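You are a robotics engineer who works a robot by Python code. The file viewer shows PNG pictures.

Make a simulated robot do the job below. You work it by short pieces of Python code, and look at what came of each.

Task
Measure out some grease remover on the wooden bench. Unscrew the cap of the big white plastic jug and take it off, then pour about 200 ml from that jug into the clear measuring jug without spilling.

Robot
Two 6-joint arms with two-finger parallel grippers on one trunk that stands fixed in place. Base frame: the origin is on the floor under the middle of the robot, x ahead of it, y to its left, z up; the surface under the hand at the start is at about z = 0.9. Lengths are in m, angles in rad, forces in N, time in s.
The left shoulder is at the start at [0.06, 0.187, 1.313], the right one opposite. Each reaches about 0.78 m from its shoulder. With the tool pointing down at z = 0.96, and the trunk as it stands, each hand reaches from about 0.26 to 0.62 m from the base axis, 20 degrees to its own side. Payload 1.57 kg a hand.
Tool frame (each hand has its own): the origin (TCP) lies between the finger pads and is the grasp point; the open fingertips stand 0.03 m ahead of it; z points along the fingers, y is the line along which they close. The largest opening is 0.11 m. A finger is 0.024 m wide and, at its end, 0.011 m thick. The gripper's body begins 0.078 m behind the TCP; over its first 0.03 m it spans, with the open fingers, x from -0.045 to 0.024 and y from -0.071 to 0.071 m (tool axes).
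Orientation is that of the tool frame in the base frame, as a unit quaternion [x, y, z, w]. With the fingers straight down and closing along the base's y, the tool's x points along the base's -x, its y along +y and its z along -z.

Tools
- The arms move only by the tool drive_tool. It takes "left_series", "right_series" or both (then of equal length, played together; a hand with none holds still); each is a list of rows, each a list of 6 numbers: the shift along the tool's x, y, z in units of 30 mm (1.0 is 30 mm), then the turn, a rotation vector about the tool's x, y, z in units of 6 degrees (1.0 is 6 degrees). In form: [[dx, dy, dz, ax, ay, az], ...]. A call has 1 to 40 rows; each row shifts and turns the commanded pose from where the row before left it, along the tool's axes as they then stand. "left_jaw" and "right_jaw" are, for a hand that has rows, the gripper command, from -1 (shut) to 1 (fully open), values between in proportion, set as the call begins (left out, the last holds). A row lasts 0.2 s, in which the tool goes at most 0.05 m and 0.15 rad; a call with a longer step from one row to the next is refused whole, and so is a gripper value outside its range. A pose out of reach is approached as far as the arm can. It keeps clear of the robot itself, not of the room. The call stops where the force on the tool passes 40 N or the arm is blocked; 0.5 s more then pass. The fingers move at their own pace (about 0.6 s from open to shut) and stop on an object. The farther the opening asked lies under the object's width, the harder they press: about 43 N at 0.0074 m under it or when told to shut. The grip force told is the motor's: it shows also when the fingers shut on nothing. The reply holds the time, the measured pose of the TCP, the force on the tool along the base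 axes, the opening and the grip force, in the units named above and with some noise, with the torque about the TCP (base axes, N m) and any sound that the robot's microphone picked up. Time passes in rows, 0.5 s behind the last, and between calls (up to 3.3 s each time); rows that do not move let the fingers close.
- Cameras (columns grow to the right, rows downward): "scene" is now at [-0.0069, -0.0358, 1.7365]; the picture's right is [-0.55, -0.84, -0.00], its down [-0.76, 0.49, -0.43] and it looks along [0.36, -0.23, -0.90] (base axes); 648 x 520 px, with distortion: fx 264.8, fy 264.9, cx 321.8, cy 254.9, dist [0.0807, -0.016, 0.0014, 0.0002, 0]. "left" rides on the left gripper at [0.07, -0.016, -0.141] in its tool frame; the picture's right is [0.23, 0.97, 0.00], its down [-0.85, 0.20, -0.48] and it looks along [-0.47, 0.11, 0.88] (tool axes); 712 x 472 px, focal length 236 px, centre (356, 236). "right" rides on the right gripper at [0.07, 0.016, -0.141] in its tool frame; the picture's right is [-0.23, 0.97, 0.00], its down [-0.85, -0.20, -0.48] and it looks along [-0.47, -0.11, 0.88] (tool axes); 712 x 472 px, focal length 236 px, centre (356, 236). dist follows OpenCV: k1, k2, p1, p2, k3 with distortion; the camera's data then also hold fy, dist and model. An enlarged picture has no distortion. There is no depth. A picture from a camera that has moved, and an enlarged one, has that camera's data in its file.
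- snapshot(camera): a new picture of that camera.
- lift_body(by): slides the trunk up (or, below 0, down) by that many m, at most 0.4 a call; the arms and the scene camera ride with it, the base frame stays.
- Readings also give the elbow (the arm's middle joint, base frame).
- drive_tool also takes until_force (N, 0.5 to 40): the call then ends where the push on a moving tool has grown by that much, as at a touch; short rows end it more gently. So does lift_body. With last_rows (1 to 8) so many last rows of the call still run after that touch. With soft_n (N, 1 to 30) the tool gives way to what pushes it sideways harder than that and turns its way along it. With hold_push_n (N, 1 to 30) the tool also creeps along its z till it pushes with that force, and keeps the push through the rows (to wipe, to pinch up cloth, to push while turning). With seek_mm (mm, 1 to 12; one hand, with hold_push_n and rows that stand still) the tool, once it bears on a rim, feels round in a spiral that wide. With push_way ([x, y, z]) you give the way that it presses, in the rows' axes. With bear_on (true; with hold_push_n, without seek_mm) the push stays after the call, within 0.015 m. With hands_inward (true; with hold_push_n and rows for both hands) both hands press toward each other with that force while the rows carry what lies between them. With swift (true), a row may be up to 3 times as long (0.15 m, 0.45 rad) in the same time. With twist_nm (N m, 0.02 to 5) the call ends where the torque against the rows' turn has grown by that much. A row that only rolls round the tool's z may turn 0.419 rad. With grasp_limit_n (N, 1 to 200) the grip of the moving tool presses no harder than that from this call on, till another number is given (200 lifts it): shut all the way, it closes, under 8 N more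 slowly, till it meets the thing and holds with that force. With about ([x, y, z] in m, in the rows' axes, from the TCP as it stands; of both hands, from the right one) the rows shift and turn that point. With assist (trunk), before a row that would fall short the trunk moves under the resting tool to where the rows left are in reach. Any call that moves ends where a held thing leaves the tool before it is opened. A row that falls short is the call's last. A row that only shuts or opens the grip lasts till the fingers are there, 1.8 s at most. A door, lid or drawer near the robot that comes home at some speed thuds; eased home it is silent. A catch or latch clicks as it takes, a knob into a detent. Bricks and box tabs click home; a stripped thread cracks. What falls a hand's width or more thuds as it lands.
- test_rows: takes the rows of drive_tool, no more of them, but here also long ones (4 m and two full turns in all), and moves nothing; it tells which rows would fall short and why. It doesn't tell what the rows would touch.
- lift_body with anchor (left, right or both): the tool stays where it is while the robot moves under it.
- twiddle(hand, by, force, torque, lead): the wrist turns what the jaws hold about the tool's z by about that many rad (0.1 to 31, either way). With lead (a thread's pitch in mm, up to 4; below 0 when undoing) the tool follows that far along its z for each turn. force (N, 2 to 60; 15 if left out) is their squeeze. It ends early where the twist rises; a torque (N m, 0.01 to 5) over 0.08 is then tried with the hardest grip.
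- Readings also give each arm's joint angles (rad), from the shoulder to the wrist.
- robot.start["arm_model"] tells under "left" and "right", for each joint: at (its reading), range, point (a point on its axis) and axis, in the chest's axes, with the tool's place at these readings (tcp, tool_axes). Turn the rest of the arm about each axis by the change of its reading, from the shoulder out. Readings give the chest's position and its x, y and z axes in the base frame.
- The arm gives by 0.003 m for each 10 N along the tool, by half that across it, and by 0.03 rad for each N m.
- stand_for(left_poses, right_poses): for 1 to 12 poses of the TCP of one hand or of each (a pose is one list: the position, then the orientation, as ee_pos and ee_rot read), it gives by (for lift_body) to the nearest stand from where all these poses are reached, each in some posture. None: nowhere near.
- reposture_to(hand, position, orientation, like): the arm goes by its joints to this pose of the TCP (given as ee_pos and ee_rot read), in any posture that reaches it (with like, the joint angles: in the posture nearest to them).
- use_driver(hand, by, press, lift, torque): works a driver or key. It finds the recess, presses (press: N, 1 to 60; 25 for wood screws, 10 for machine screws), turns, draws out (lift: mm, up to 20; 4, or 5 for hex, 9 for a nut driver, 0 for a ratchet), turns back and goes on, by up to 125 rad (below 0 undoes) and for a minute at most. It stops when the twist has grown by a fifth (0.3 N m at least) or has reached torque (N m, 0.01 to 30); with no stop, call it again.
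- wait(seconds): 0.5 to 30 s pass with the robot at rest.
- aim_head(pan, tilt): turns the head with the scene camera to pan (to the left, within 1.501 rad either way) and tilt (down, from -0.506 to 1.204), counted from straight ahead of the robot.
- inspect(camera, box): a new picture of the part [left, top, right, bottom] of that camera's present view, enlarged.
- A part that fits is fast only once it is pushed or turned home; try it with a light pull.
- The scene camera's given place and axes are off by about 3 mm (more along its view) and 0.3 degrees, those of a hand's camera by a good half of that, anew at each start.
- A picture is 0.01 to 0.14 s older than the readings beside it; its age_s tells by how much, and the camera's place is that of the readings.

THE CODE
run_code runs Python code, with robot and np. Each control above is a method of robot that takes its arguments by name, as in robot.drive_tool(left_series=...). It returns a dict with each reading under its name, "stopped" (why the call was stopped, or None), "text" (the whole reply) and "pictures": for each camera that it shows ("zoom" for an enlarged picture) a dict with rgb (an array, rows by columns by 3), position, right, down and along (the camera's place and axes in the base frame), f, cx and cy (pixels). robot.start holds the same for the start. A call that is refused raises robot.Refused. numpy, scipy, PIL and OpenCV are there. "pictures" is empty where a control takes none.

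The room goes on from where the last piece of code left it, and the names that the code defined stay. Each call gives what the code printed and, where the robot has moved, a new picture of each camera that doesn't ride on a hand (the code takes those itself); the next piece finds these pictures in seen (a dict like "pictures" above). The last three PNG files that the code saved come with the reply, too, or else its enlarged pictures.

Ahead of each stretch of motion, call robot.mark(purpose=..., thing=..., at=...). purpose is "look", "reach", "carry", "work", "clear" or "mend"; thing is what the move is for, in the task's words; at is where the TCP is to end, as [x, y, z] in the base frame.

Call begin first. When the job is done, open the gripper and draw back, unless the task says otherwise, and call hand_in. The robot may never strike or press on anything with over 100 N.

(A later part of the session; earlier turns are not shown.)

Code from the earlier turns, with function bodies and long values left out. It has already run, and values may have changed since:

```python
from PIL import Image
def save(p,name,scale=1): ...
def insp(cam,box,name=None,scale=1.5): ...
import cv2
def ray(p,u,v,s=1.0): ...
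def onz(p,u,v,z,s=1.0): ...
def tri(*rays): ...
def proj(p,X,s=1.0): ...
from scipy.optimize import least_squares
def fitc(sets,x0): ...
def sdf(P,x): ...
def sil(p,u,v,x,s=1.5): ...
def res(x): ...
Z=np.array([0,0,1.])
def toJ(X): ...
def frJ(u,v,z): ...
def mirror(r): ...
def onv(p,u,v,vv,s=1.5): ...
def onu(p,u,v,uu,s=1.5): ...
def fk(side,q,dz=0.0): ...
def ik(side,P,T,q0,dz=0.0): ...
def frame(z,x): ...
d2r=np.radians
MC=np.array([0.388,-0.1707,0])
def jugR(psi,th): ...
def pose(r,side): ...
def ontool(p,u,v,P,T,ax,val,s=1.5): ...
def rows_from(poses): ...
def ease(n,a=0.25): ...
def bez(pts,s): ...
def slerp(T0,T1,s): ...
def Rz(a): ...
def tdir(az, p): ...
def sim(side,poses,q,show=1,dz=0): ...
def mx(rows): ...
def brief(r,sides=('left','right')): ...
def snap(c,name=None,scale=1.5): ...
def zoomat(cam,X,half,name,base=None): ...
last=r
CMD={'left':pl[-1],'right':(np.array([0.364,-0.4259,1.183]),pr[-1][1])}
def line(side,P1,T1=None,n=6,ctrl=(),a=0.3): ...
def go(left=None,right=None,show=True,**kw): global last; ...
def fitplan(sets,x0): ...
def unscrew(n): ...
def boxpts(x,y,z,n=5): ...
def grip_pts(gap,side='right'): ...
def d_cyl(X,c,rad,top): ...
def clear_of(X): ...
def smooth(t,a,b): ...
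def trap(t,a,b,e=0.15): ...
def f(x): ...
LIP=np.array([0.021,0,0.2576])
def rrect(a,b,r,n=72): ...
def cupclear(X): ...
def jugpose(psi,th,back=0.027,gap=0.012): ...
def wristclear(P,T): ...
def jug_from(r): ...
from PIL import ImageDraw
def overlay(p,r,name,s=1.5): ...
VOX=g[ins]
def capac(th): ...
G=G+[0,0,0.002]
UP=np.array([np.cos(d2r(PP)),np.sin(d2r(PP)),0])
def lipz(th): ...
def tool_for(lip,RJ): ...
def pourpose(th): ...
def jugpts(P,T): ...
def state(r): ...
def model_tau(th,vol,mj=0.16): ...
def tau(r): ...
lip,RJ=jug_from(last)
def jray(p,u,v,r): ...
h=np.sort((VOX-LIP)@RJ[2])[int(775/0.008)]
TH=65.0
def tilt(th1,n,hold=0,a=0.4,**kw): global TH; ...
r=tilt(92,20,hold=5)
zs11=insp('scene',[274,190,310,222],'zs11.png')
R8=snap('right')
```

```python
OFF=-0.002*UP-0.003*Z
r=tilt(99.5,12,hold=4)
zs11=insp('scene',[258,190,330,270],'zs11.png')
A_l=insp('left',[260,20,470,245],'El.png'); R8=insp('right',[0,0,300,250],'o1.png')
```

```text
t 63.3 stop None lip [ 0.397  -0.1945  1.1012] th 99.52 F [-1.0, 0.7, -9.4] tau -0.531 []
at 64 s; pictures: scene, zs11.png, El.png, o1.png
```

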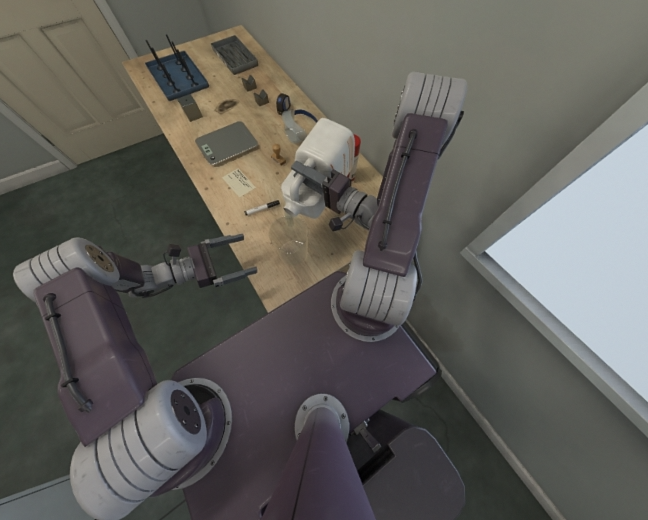

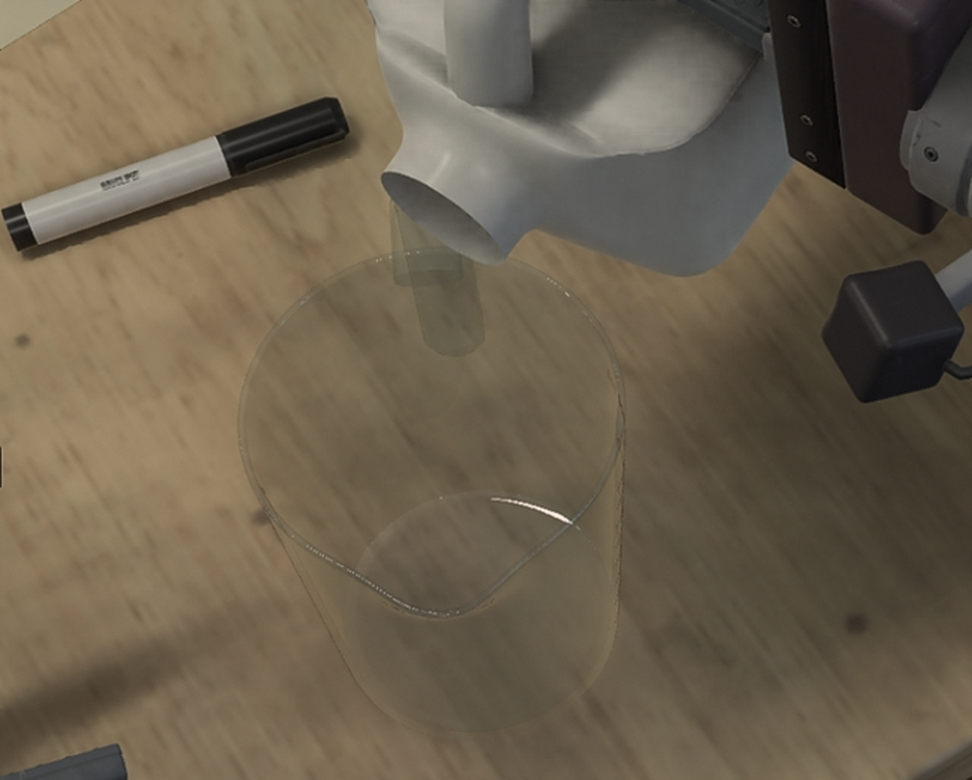

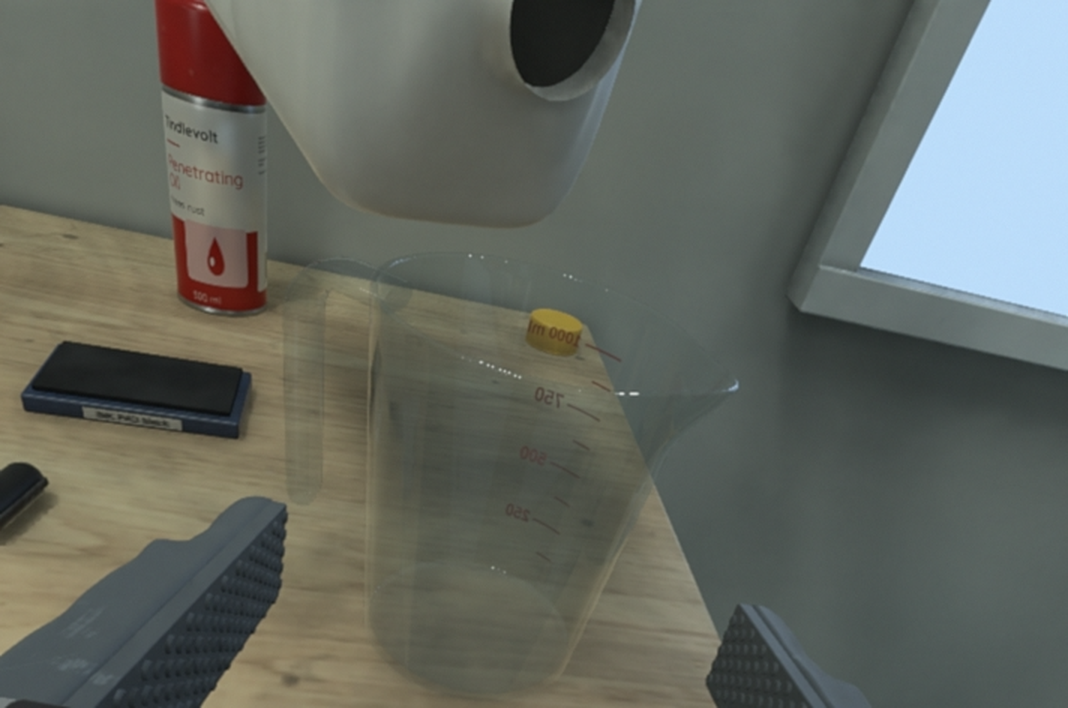

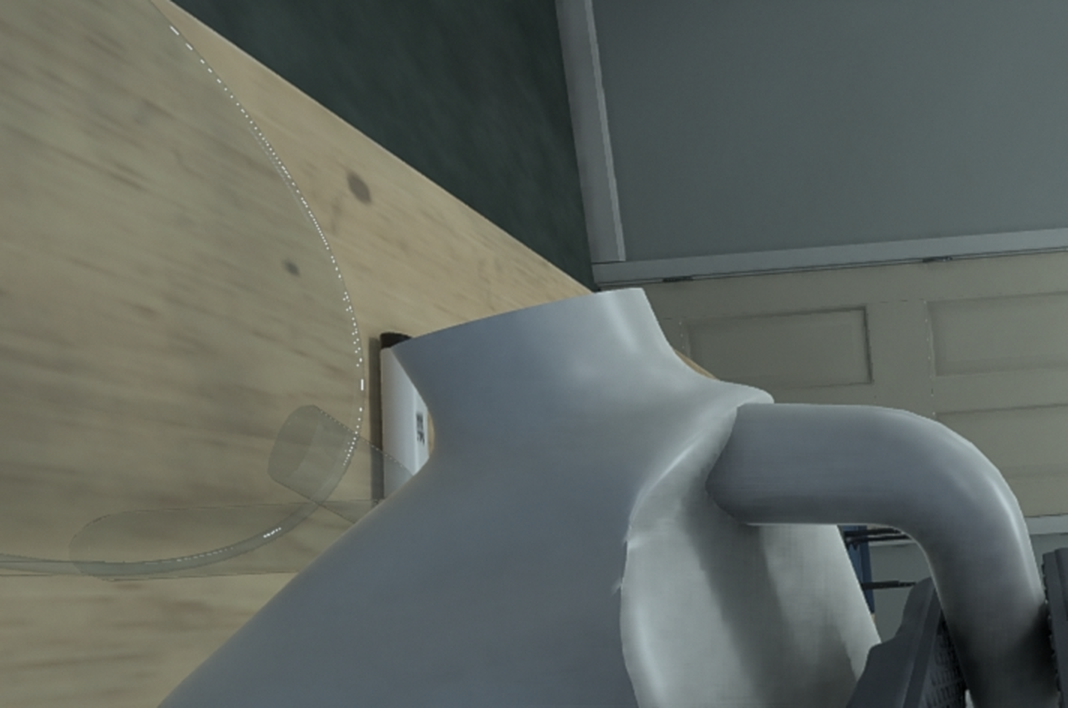

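```python
r=tilt(102,5,hold=3)
zs11=insp('scene',[258,190,330,270],'zs11.png')
B_l=insp('left',[260,20,470,245],'El.png'); R8=insp('right',[0,0,300,250],'o1.png')
```

```text
t 65.4 stop None lip [ 0.3979 -0.1939  1.0957] th 101.94 F [0.3, 0.2, -10.5] tau -0.514 []
at 66 s; pictures: scene, zs11.png, El.png, o1.png
```

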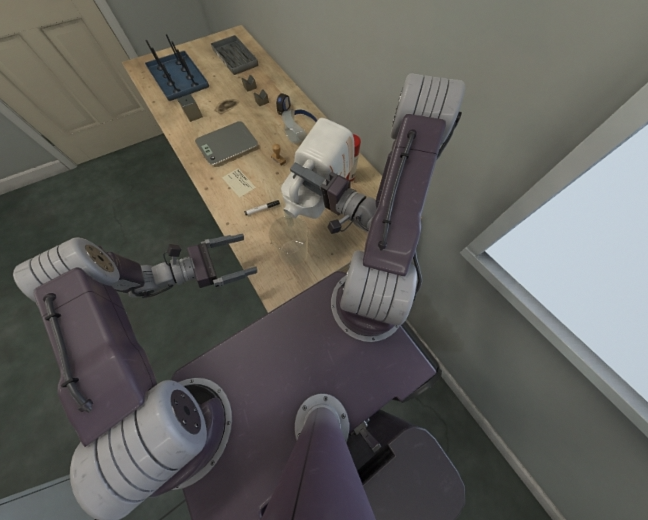

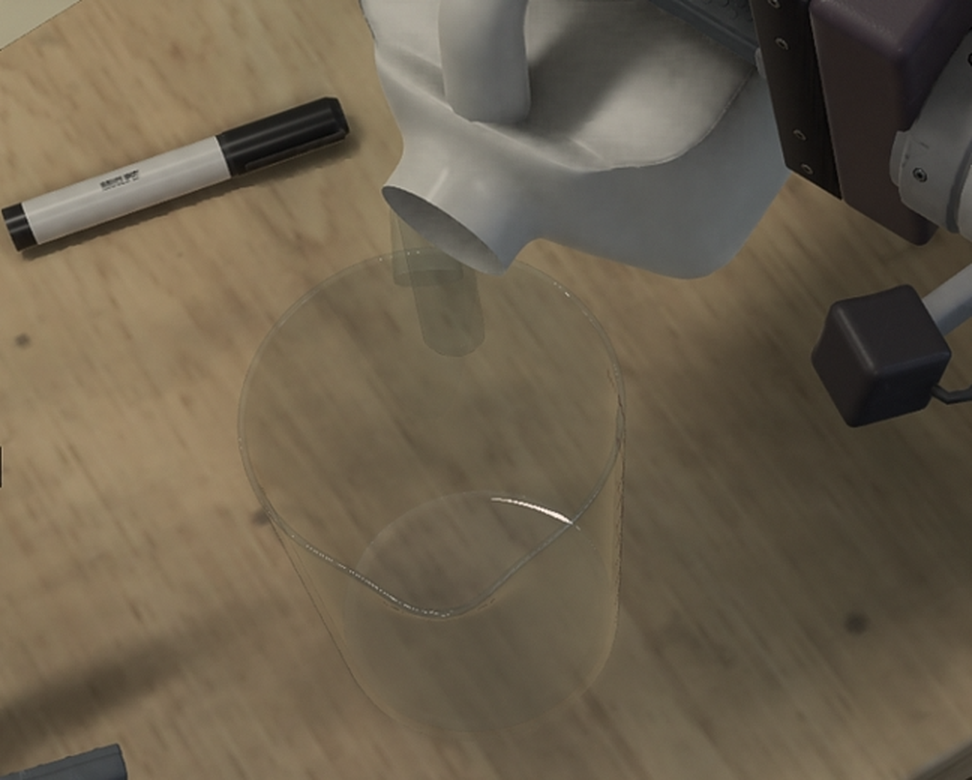

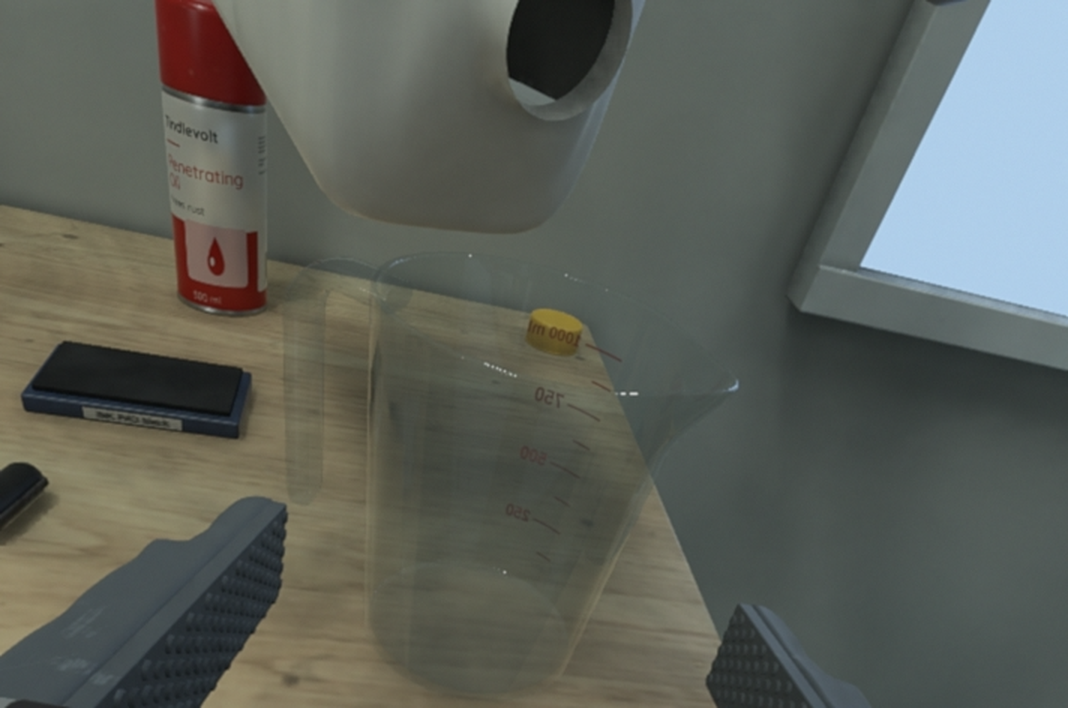

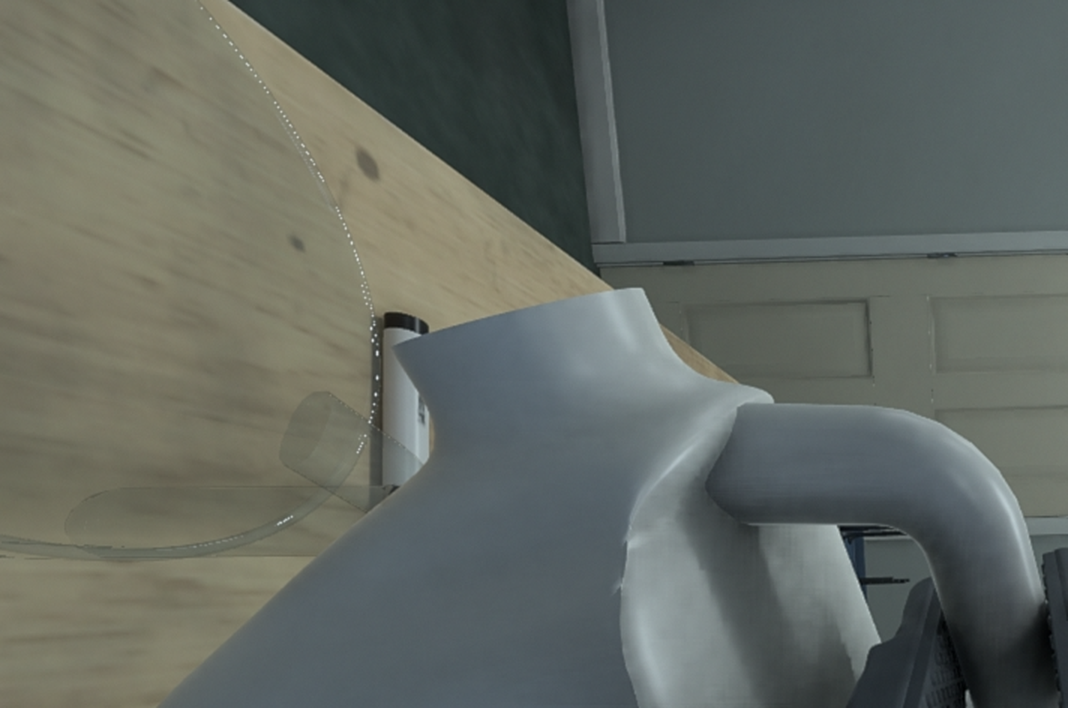

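```python
r=tilt(104.5,5,hold=3)
zs11=insp('scene',[258,190,330,270],'zs11.png')
C_l=insp('left',[260,20,470,245],'El.png'); R8=insp('right',[0,0,300,250],'o1.png')
```

```text
t 67.3 stop None lip [ 0.3971 -0.1946  1.0886] th 104.71 F [-0.4, 0.7, -9.3] tau -0.536 []
at 68 s; pictures: scene, zs11.png, El.png, o1.png
```

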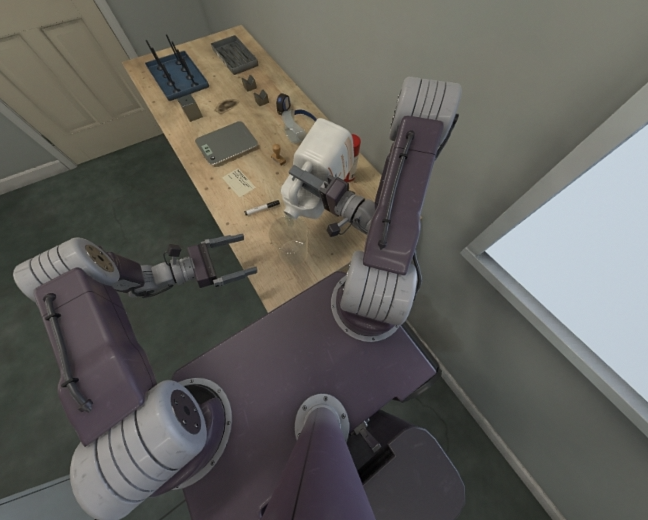

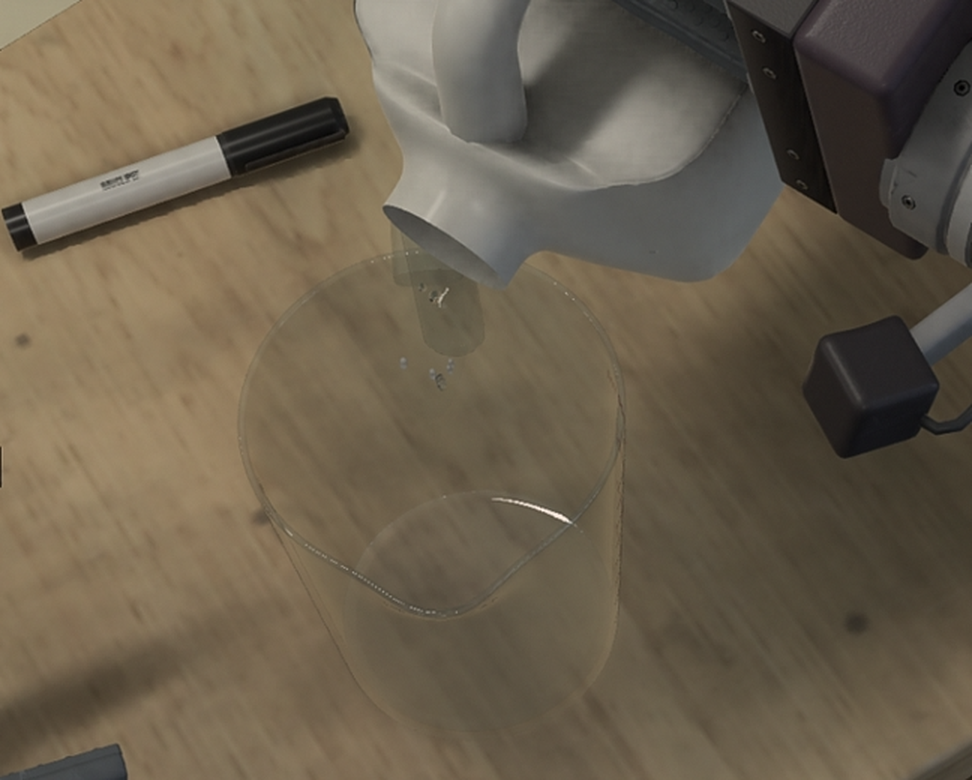

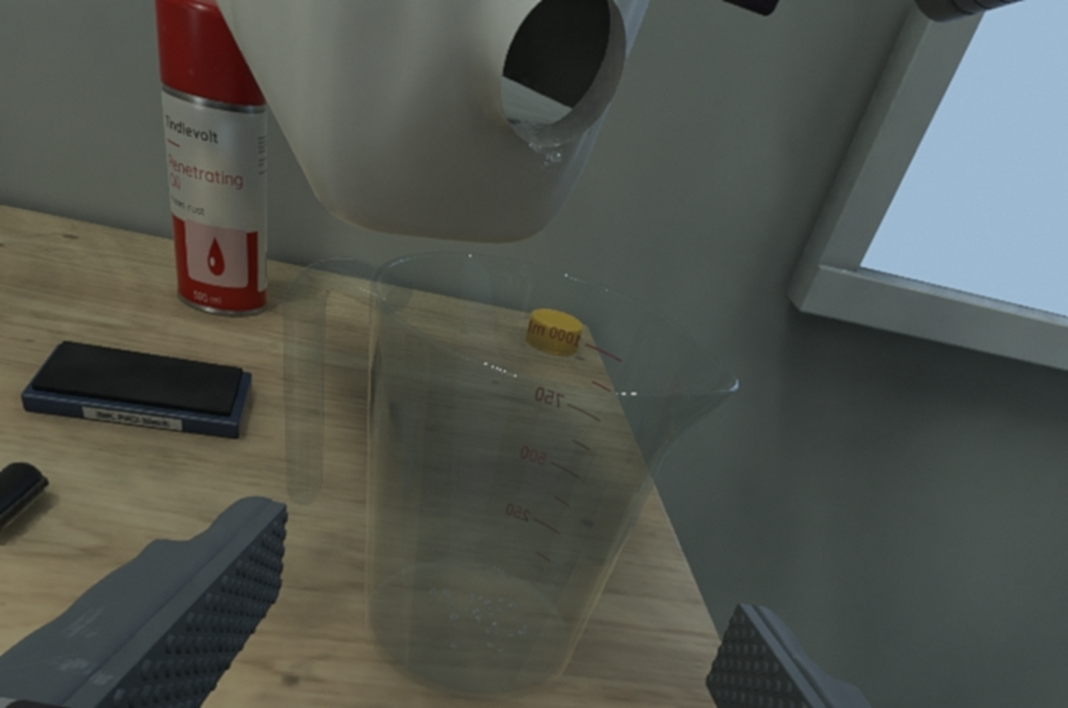

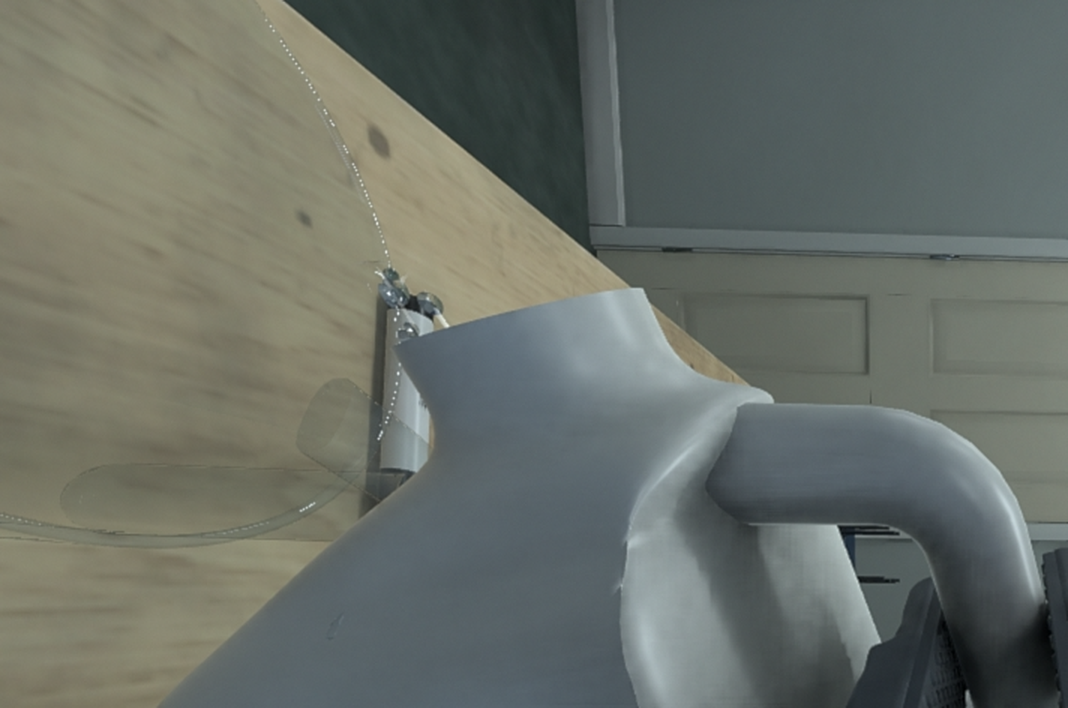

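```python
BOXL=[318,150,398,243]
def enh(p,name,s=1.5,lo=1,hi=99):
    a=cv2.GaussianBlur(p['rgb'].astype(np.float32),(0,0),0.8); l,h=np.percentile(a,[lo,hi]); a=np.clip((a-l)/(h-l),0,1)*255
    im=Image.fromarray(a.astype(np.uint8)); im=im.resize((int(im.width*s),int(im.height*s)),Image.LANCZOS); im.save(name); return im
r=tilt(106.5,4,hold=4)
zs11=insp('scene',[258,190,330,270],'zs11.png')
C_l=insp('left',[260,20,470,245],'El.png'); D1=insp('left',BOXL); enh(D1,'o1.png')
```

```text
t 69.7 stop None lip [ 0.3974 -0.1943  1.0868] th 106.54 F [0.3, -0.4, -8.3] tau -0.557 []
at 71 s; pictures: scene, zs11.png, El.png, o1.png
```

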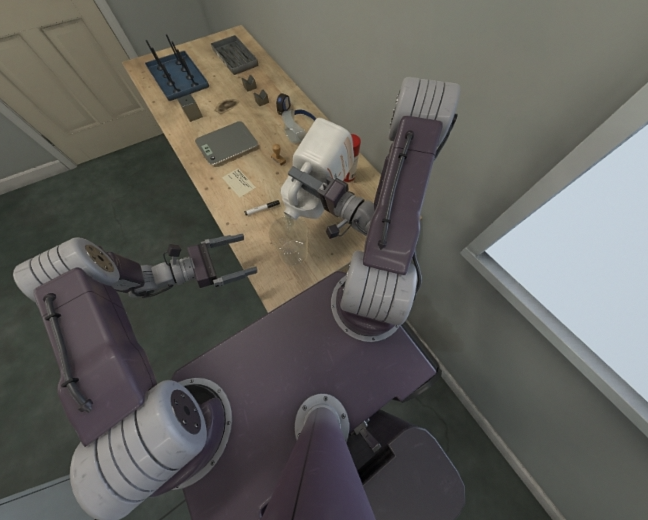

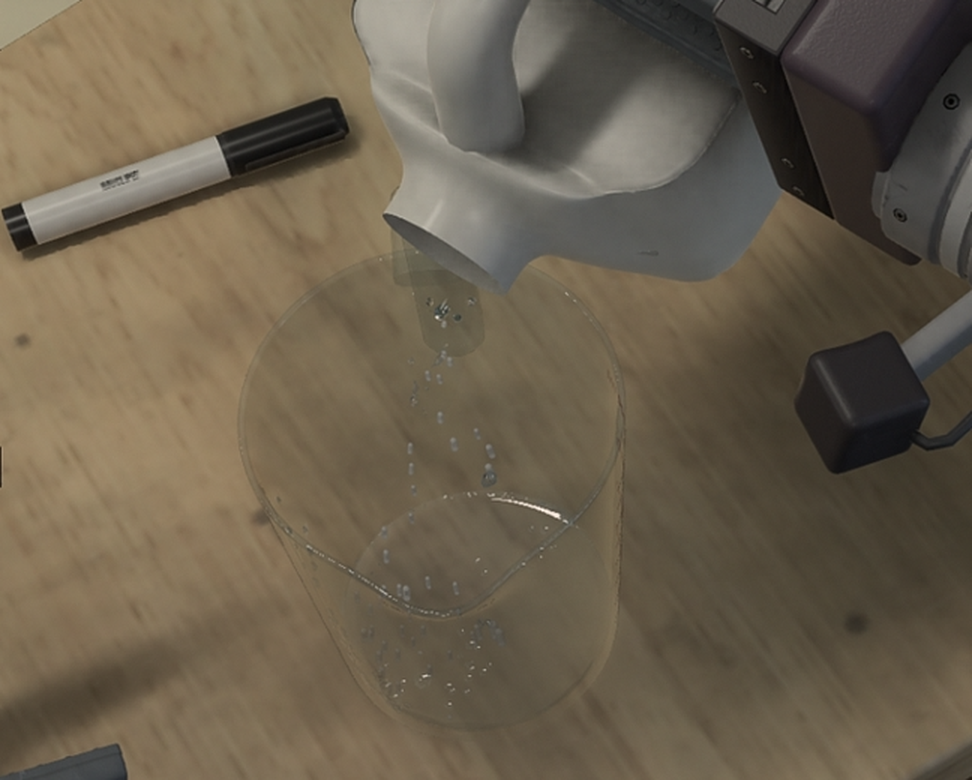

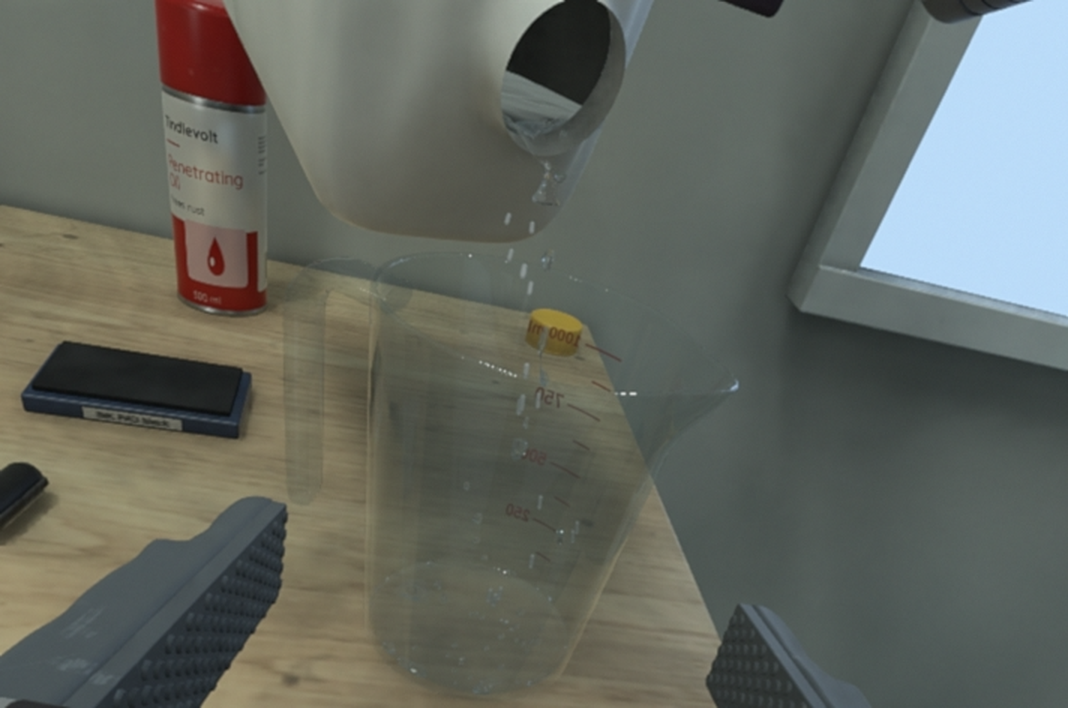

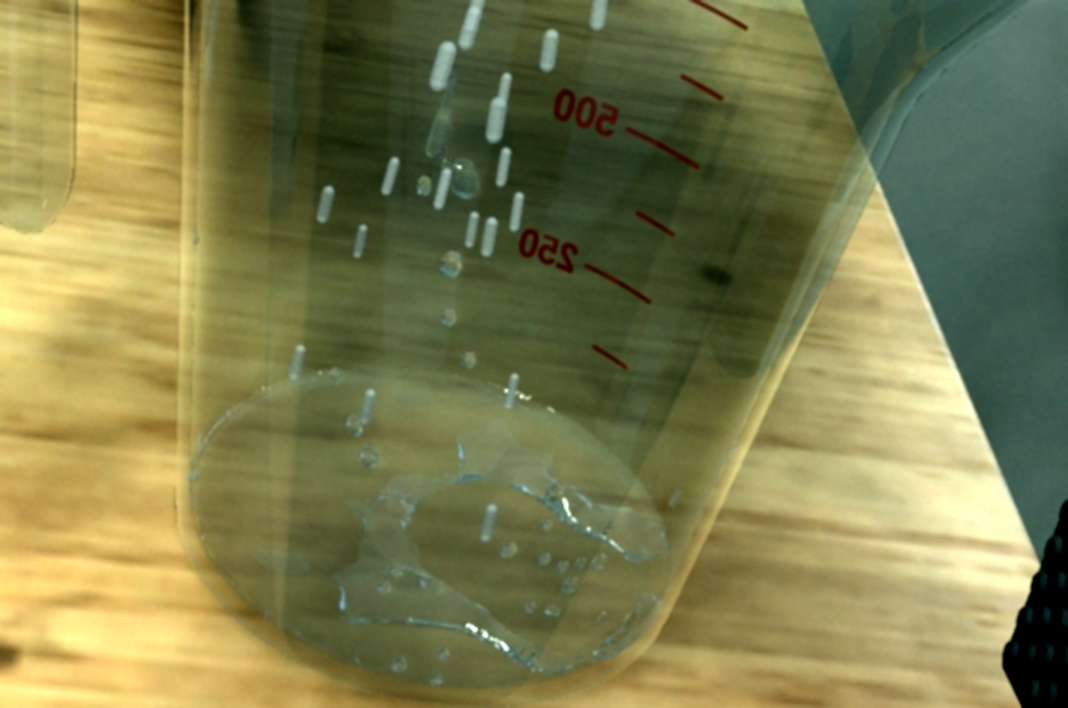

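```python
OFF=-0.005*UP-0.005*Z
r=tilt(108.5,5,hold=12)
C_l=insp('left',[260,20,470,245],'El.png'); D2=insp('left',BOXL); enh(D2,'o1.png')
```

```text
t 77.3 stop None lip [ 0.4001 -0.1975  1.0808] th 108.65 F [-0.6, -0.2, -8.8] tau -0.482 []
at 78 s; pictures: scene, El.png, o1.png
```

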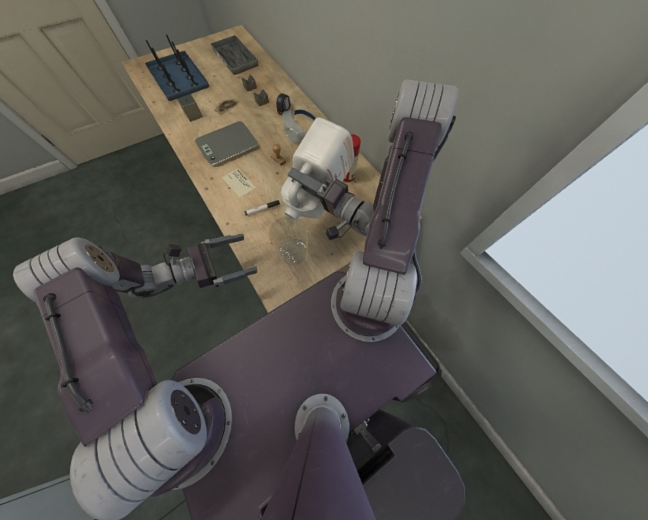

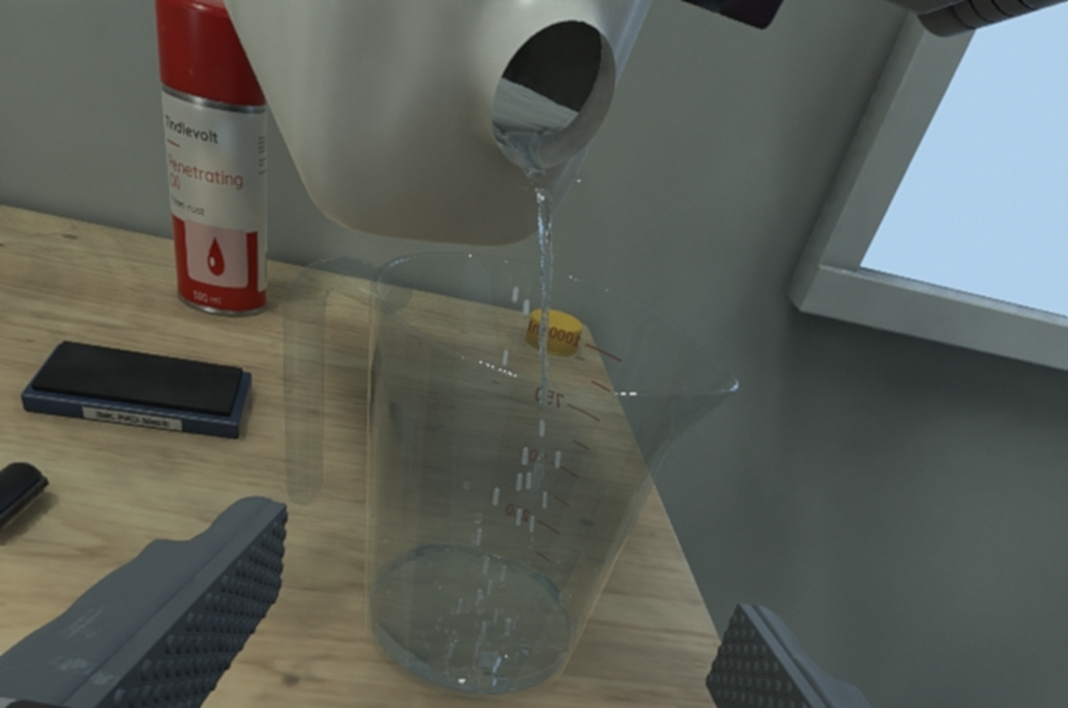

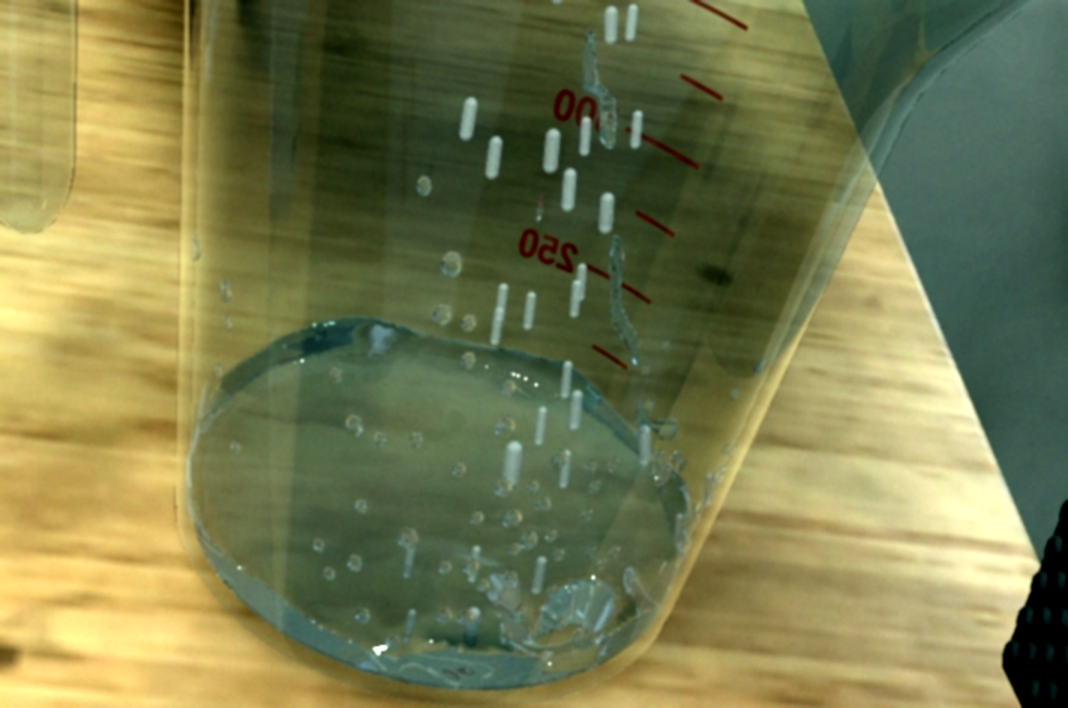

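```python
def zlev(v): return np.interp(v,[0,125,250,375],[0.9035,0.9204,0.9366,0.9524])
def rlev(z): return 0.0482+(z-0.903)*(0.0585-0.0482)/0.143
def levelpic(name,vols=(125,200,250)):
    p=insp('left',BOXL); im=enh(p,name); d=ImageDraw.Draw(im); a=np.linspace(0,2*np.pi,48,endpoint=False)
    for v,c in zip(vols,('white','magenta','yellow')):
        z=zlev(v)
        for u,w in proj(p,MC+np.c_[rlev(z)*np.cos(a),rlev(z)*np.sin(a),z+0*a],1.5): d.ellipse([u-1.5,w-1.5,u+1.5,w+1.5],fill=c)
    im.save(name); return p
r=robot.wait(seconds=1.0); print(r['t'],r['right_force'],tau(r))
D3=levelpic('o1.png')
```

```text
82.1 [-0.4, 1.0, -7.8] -0.46503642082505237
at 82 s; pictures: scene, o1.png
```

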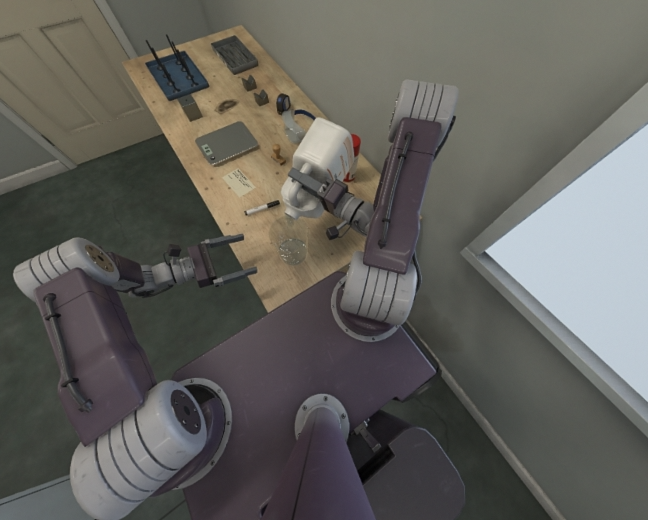

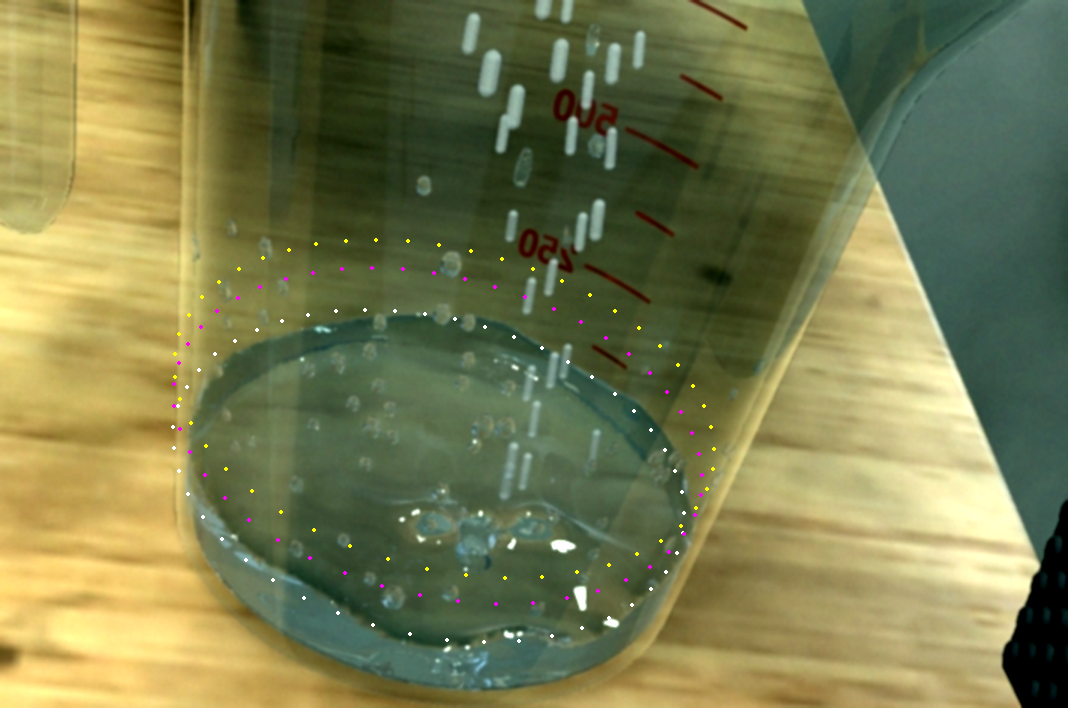

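```python
SH=np.array([12,-20.])
def levelpic(name,vols=(125,200,250)):
    p=insp('left',BOXL); im=enh(p,name); d=ImageDraw.Draw(im); a=np.linspace(0,2*np.pi,48,endpoint=False)
    for v,c in zip(vols,('white','magenta','yellow')):
        z=zlev(v)
        for u,w in proj(p,MC+np.c_[rlev(z)*np.cos(a),rlev(z)*np.sin(a),z+0*a],1.5)+SH: d.ellipse([u-1.5,w-1.5,u+1.5,w+1.5],fill=c)
    im.save(name); return p
r=tilt(109.7,3,hold=10)
D4=levelpic('o1.png')
bot=[(192,470),(205,437),(265,388),(335,372),(440,375),(520,395),(600,440),(668,550),(650,610),(600,658),(540,678),(440,687),(360,668),(260,612),(205,540)]
for z in (0.903,0.905):
    f=lambda x:[np.hypot(*(onz(D1,u,v,z,1.5)[:2]-x[:2]))-x[2] for u,v in bot]
    q=least_squares(f,[0.388,-0.17,0.047]); print(z,q.x,np.std(q.fun))
```

```text
t 88.1 stop None lip [ 0.3995 -0.1969  1.0792] th 109.92 F [-0.8, -1.8, -7.7] tau -0.434 []
0.903 [ 0.3847 -0.1763  0.0483] 0.0006017095534938647
0.905 [ 0.3852 -0.1738  0.0479] 0.0005964011322014779
at 88 s; pictures: scene, o1.png
```

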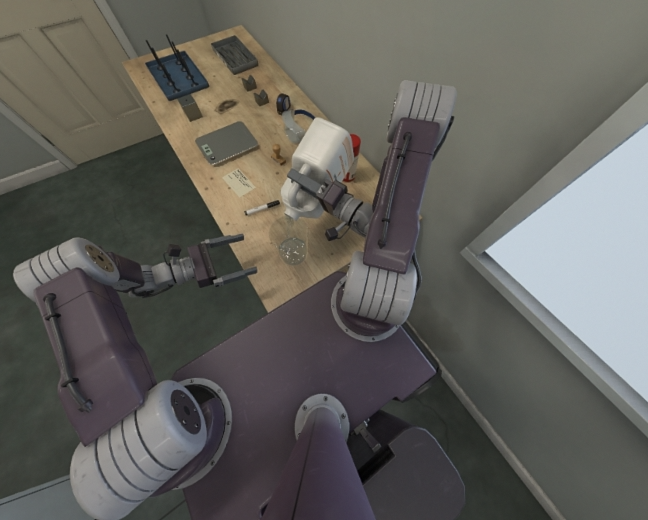

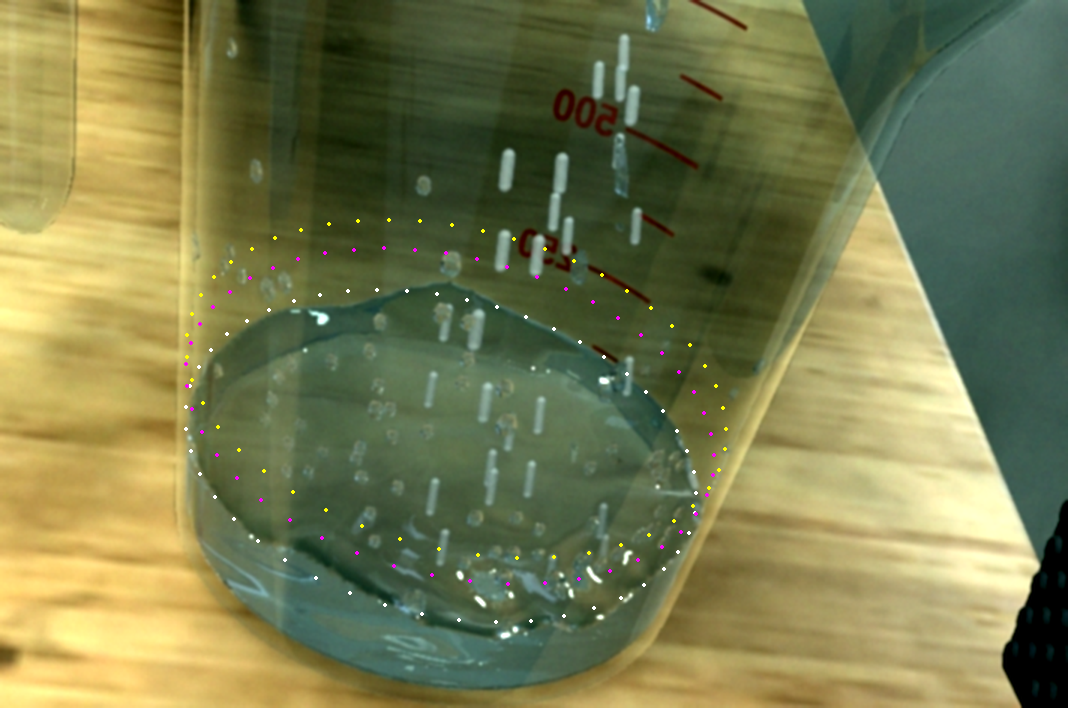

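```python
r=robot.wait(seconds=2.0); print(r['t'],r['right_force'],tau(r))
D5=levelpic('o1.png')
```

```text
93.5 [-0.8, -0.5, -7.1] -0.4508328781029584
at 94 s; pictures: scene, o1.png
```

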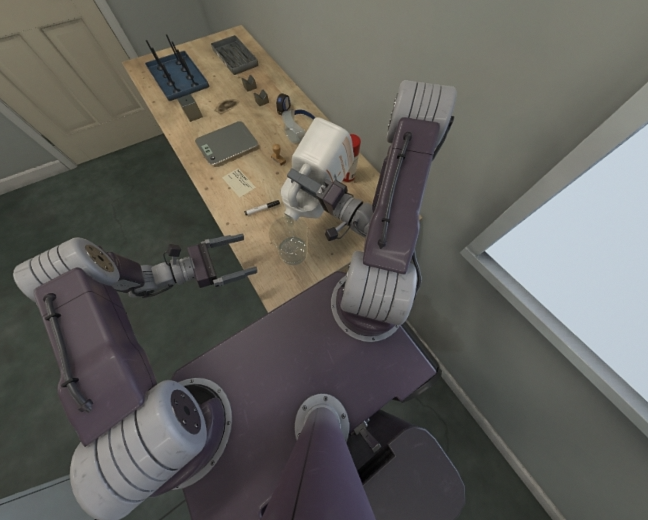

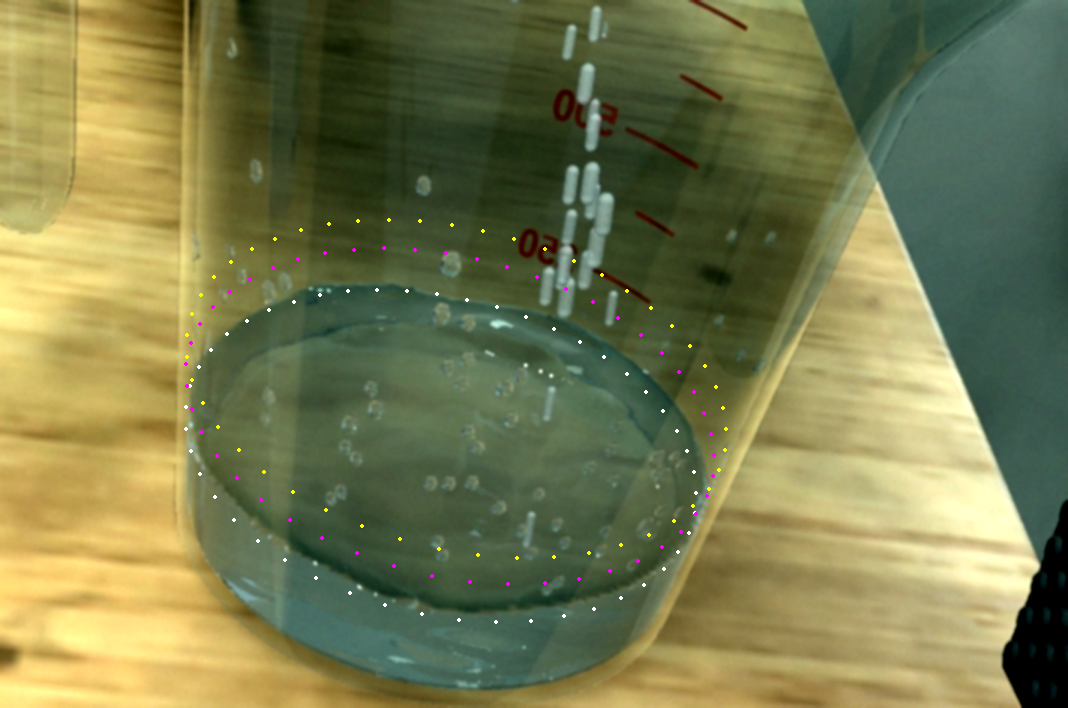

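```python
r=tilt(110.6,3,hold=5)
D6=levelpic('o1.png')
zs11=insp('scene',[258,190,330,280],'zs11.png')
```

```text
t 98.5 stop None lip [ 0.3989 -0.1978  1.0781] th 110.87 F [-1.3, 0.7, -7.7] tau -0.402 []
at 99 s; pictures: scene, o1.png, zs11.png
```

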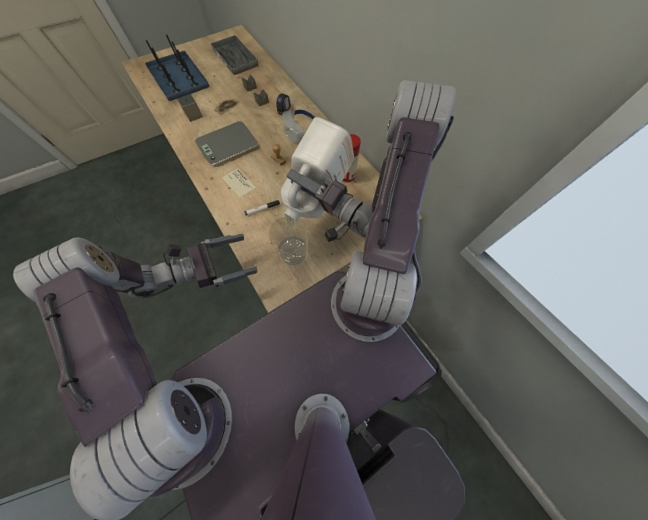

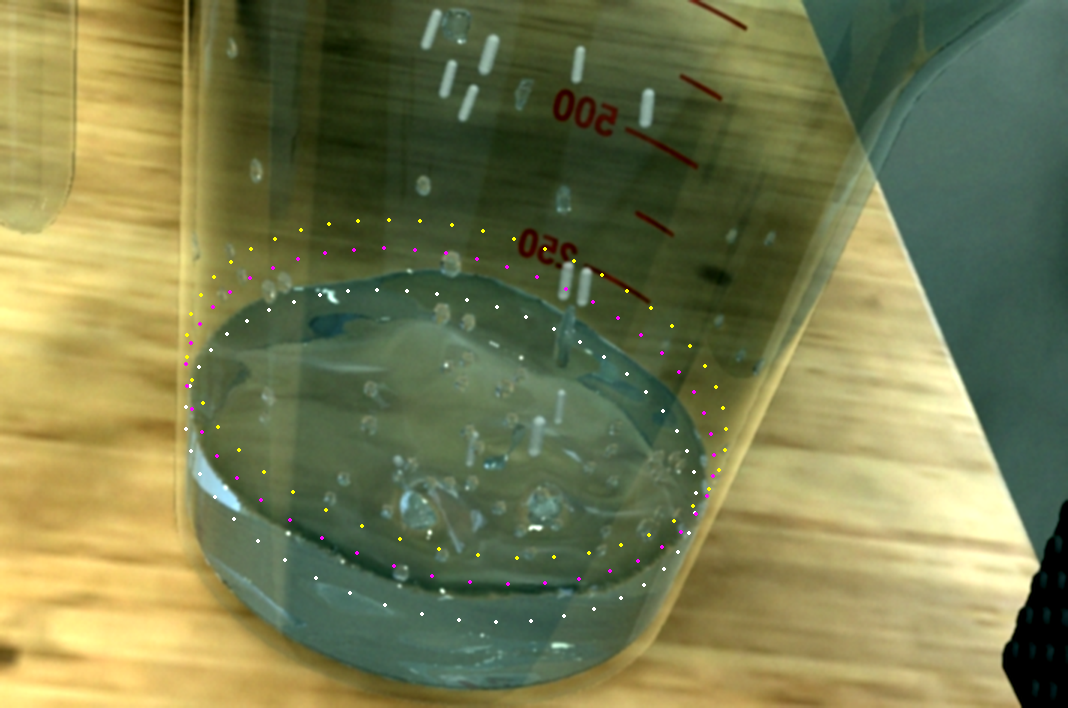

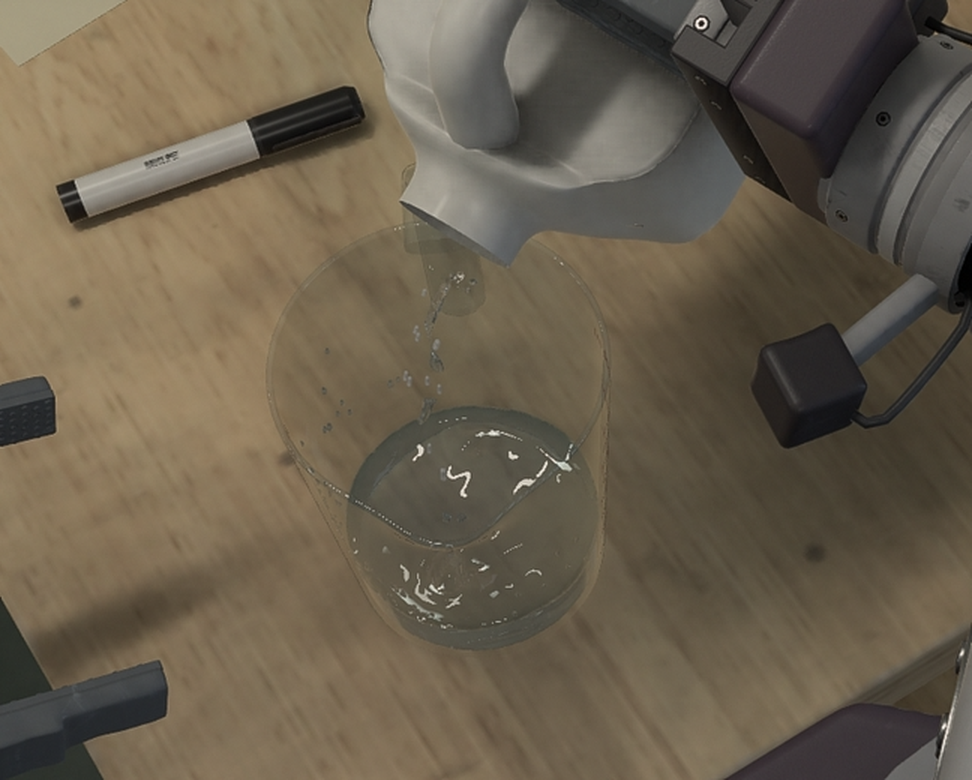

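```python
r=robot.wait(seconds=2.0); print(r['t'],r['right_force'],tau(r))
OFF=-0.002*UP-0.001*Z
r=tilt(95,10,hold=12)
D7=levelpic('o1.png'); enh(D7,'o2.png')
zs12=insp('scene',[248,180,345,290],'zs11.png')
```

```text
104.7 [0.2, -0.1, -7.3] -0.41629250322707434
t 109.2 stop None lip [ 0.3969 -0.1935  1.1115] th 95.20 F [-0.1, 0.1, -7.4] tau -0.388 []
at 109 s; pictures: scene, o1.png, o2.png, zs11.png
```

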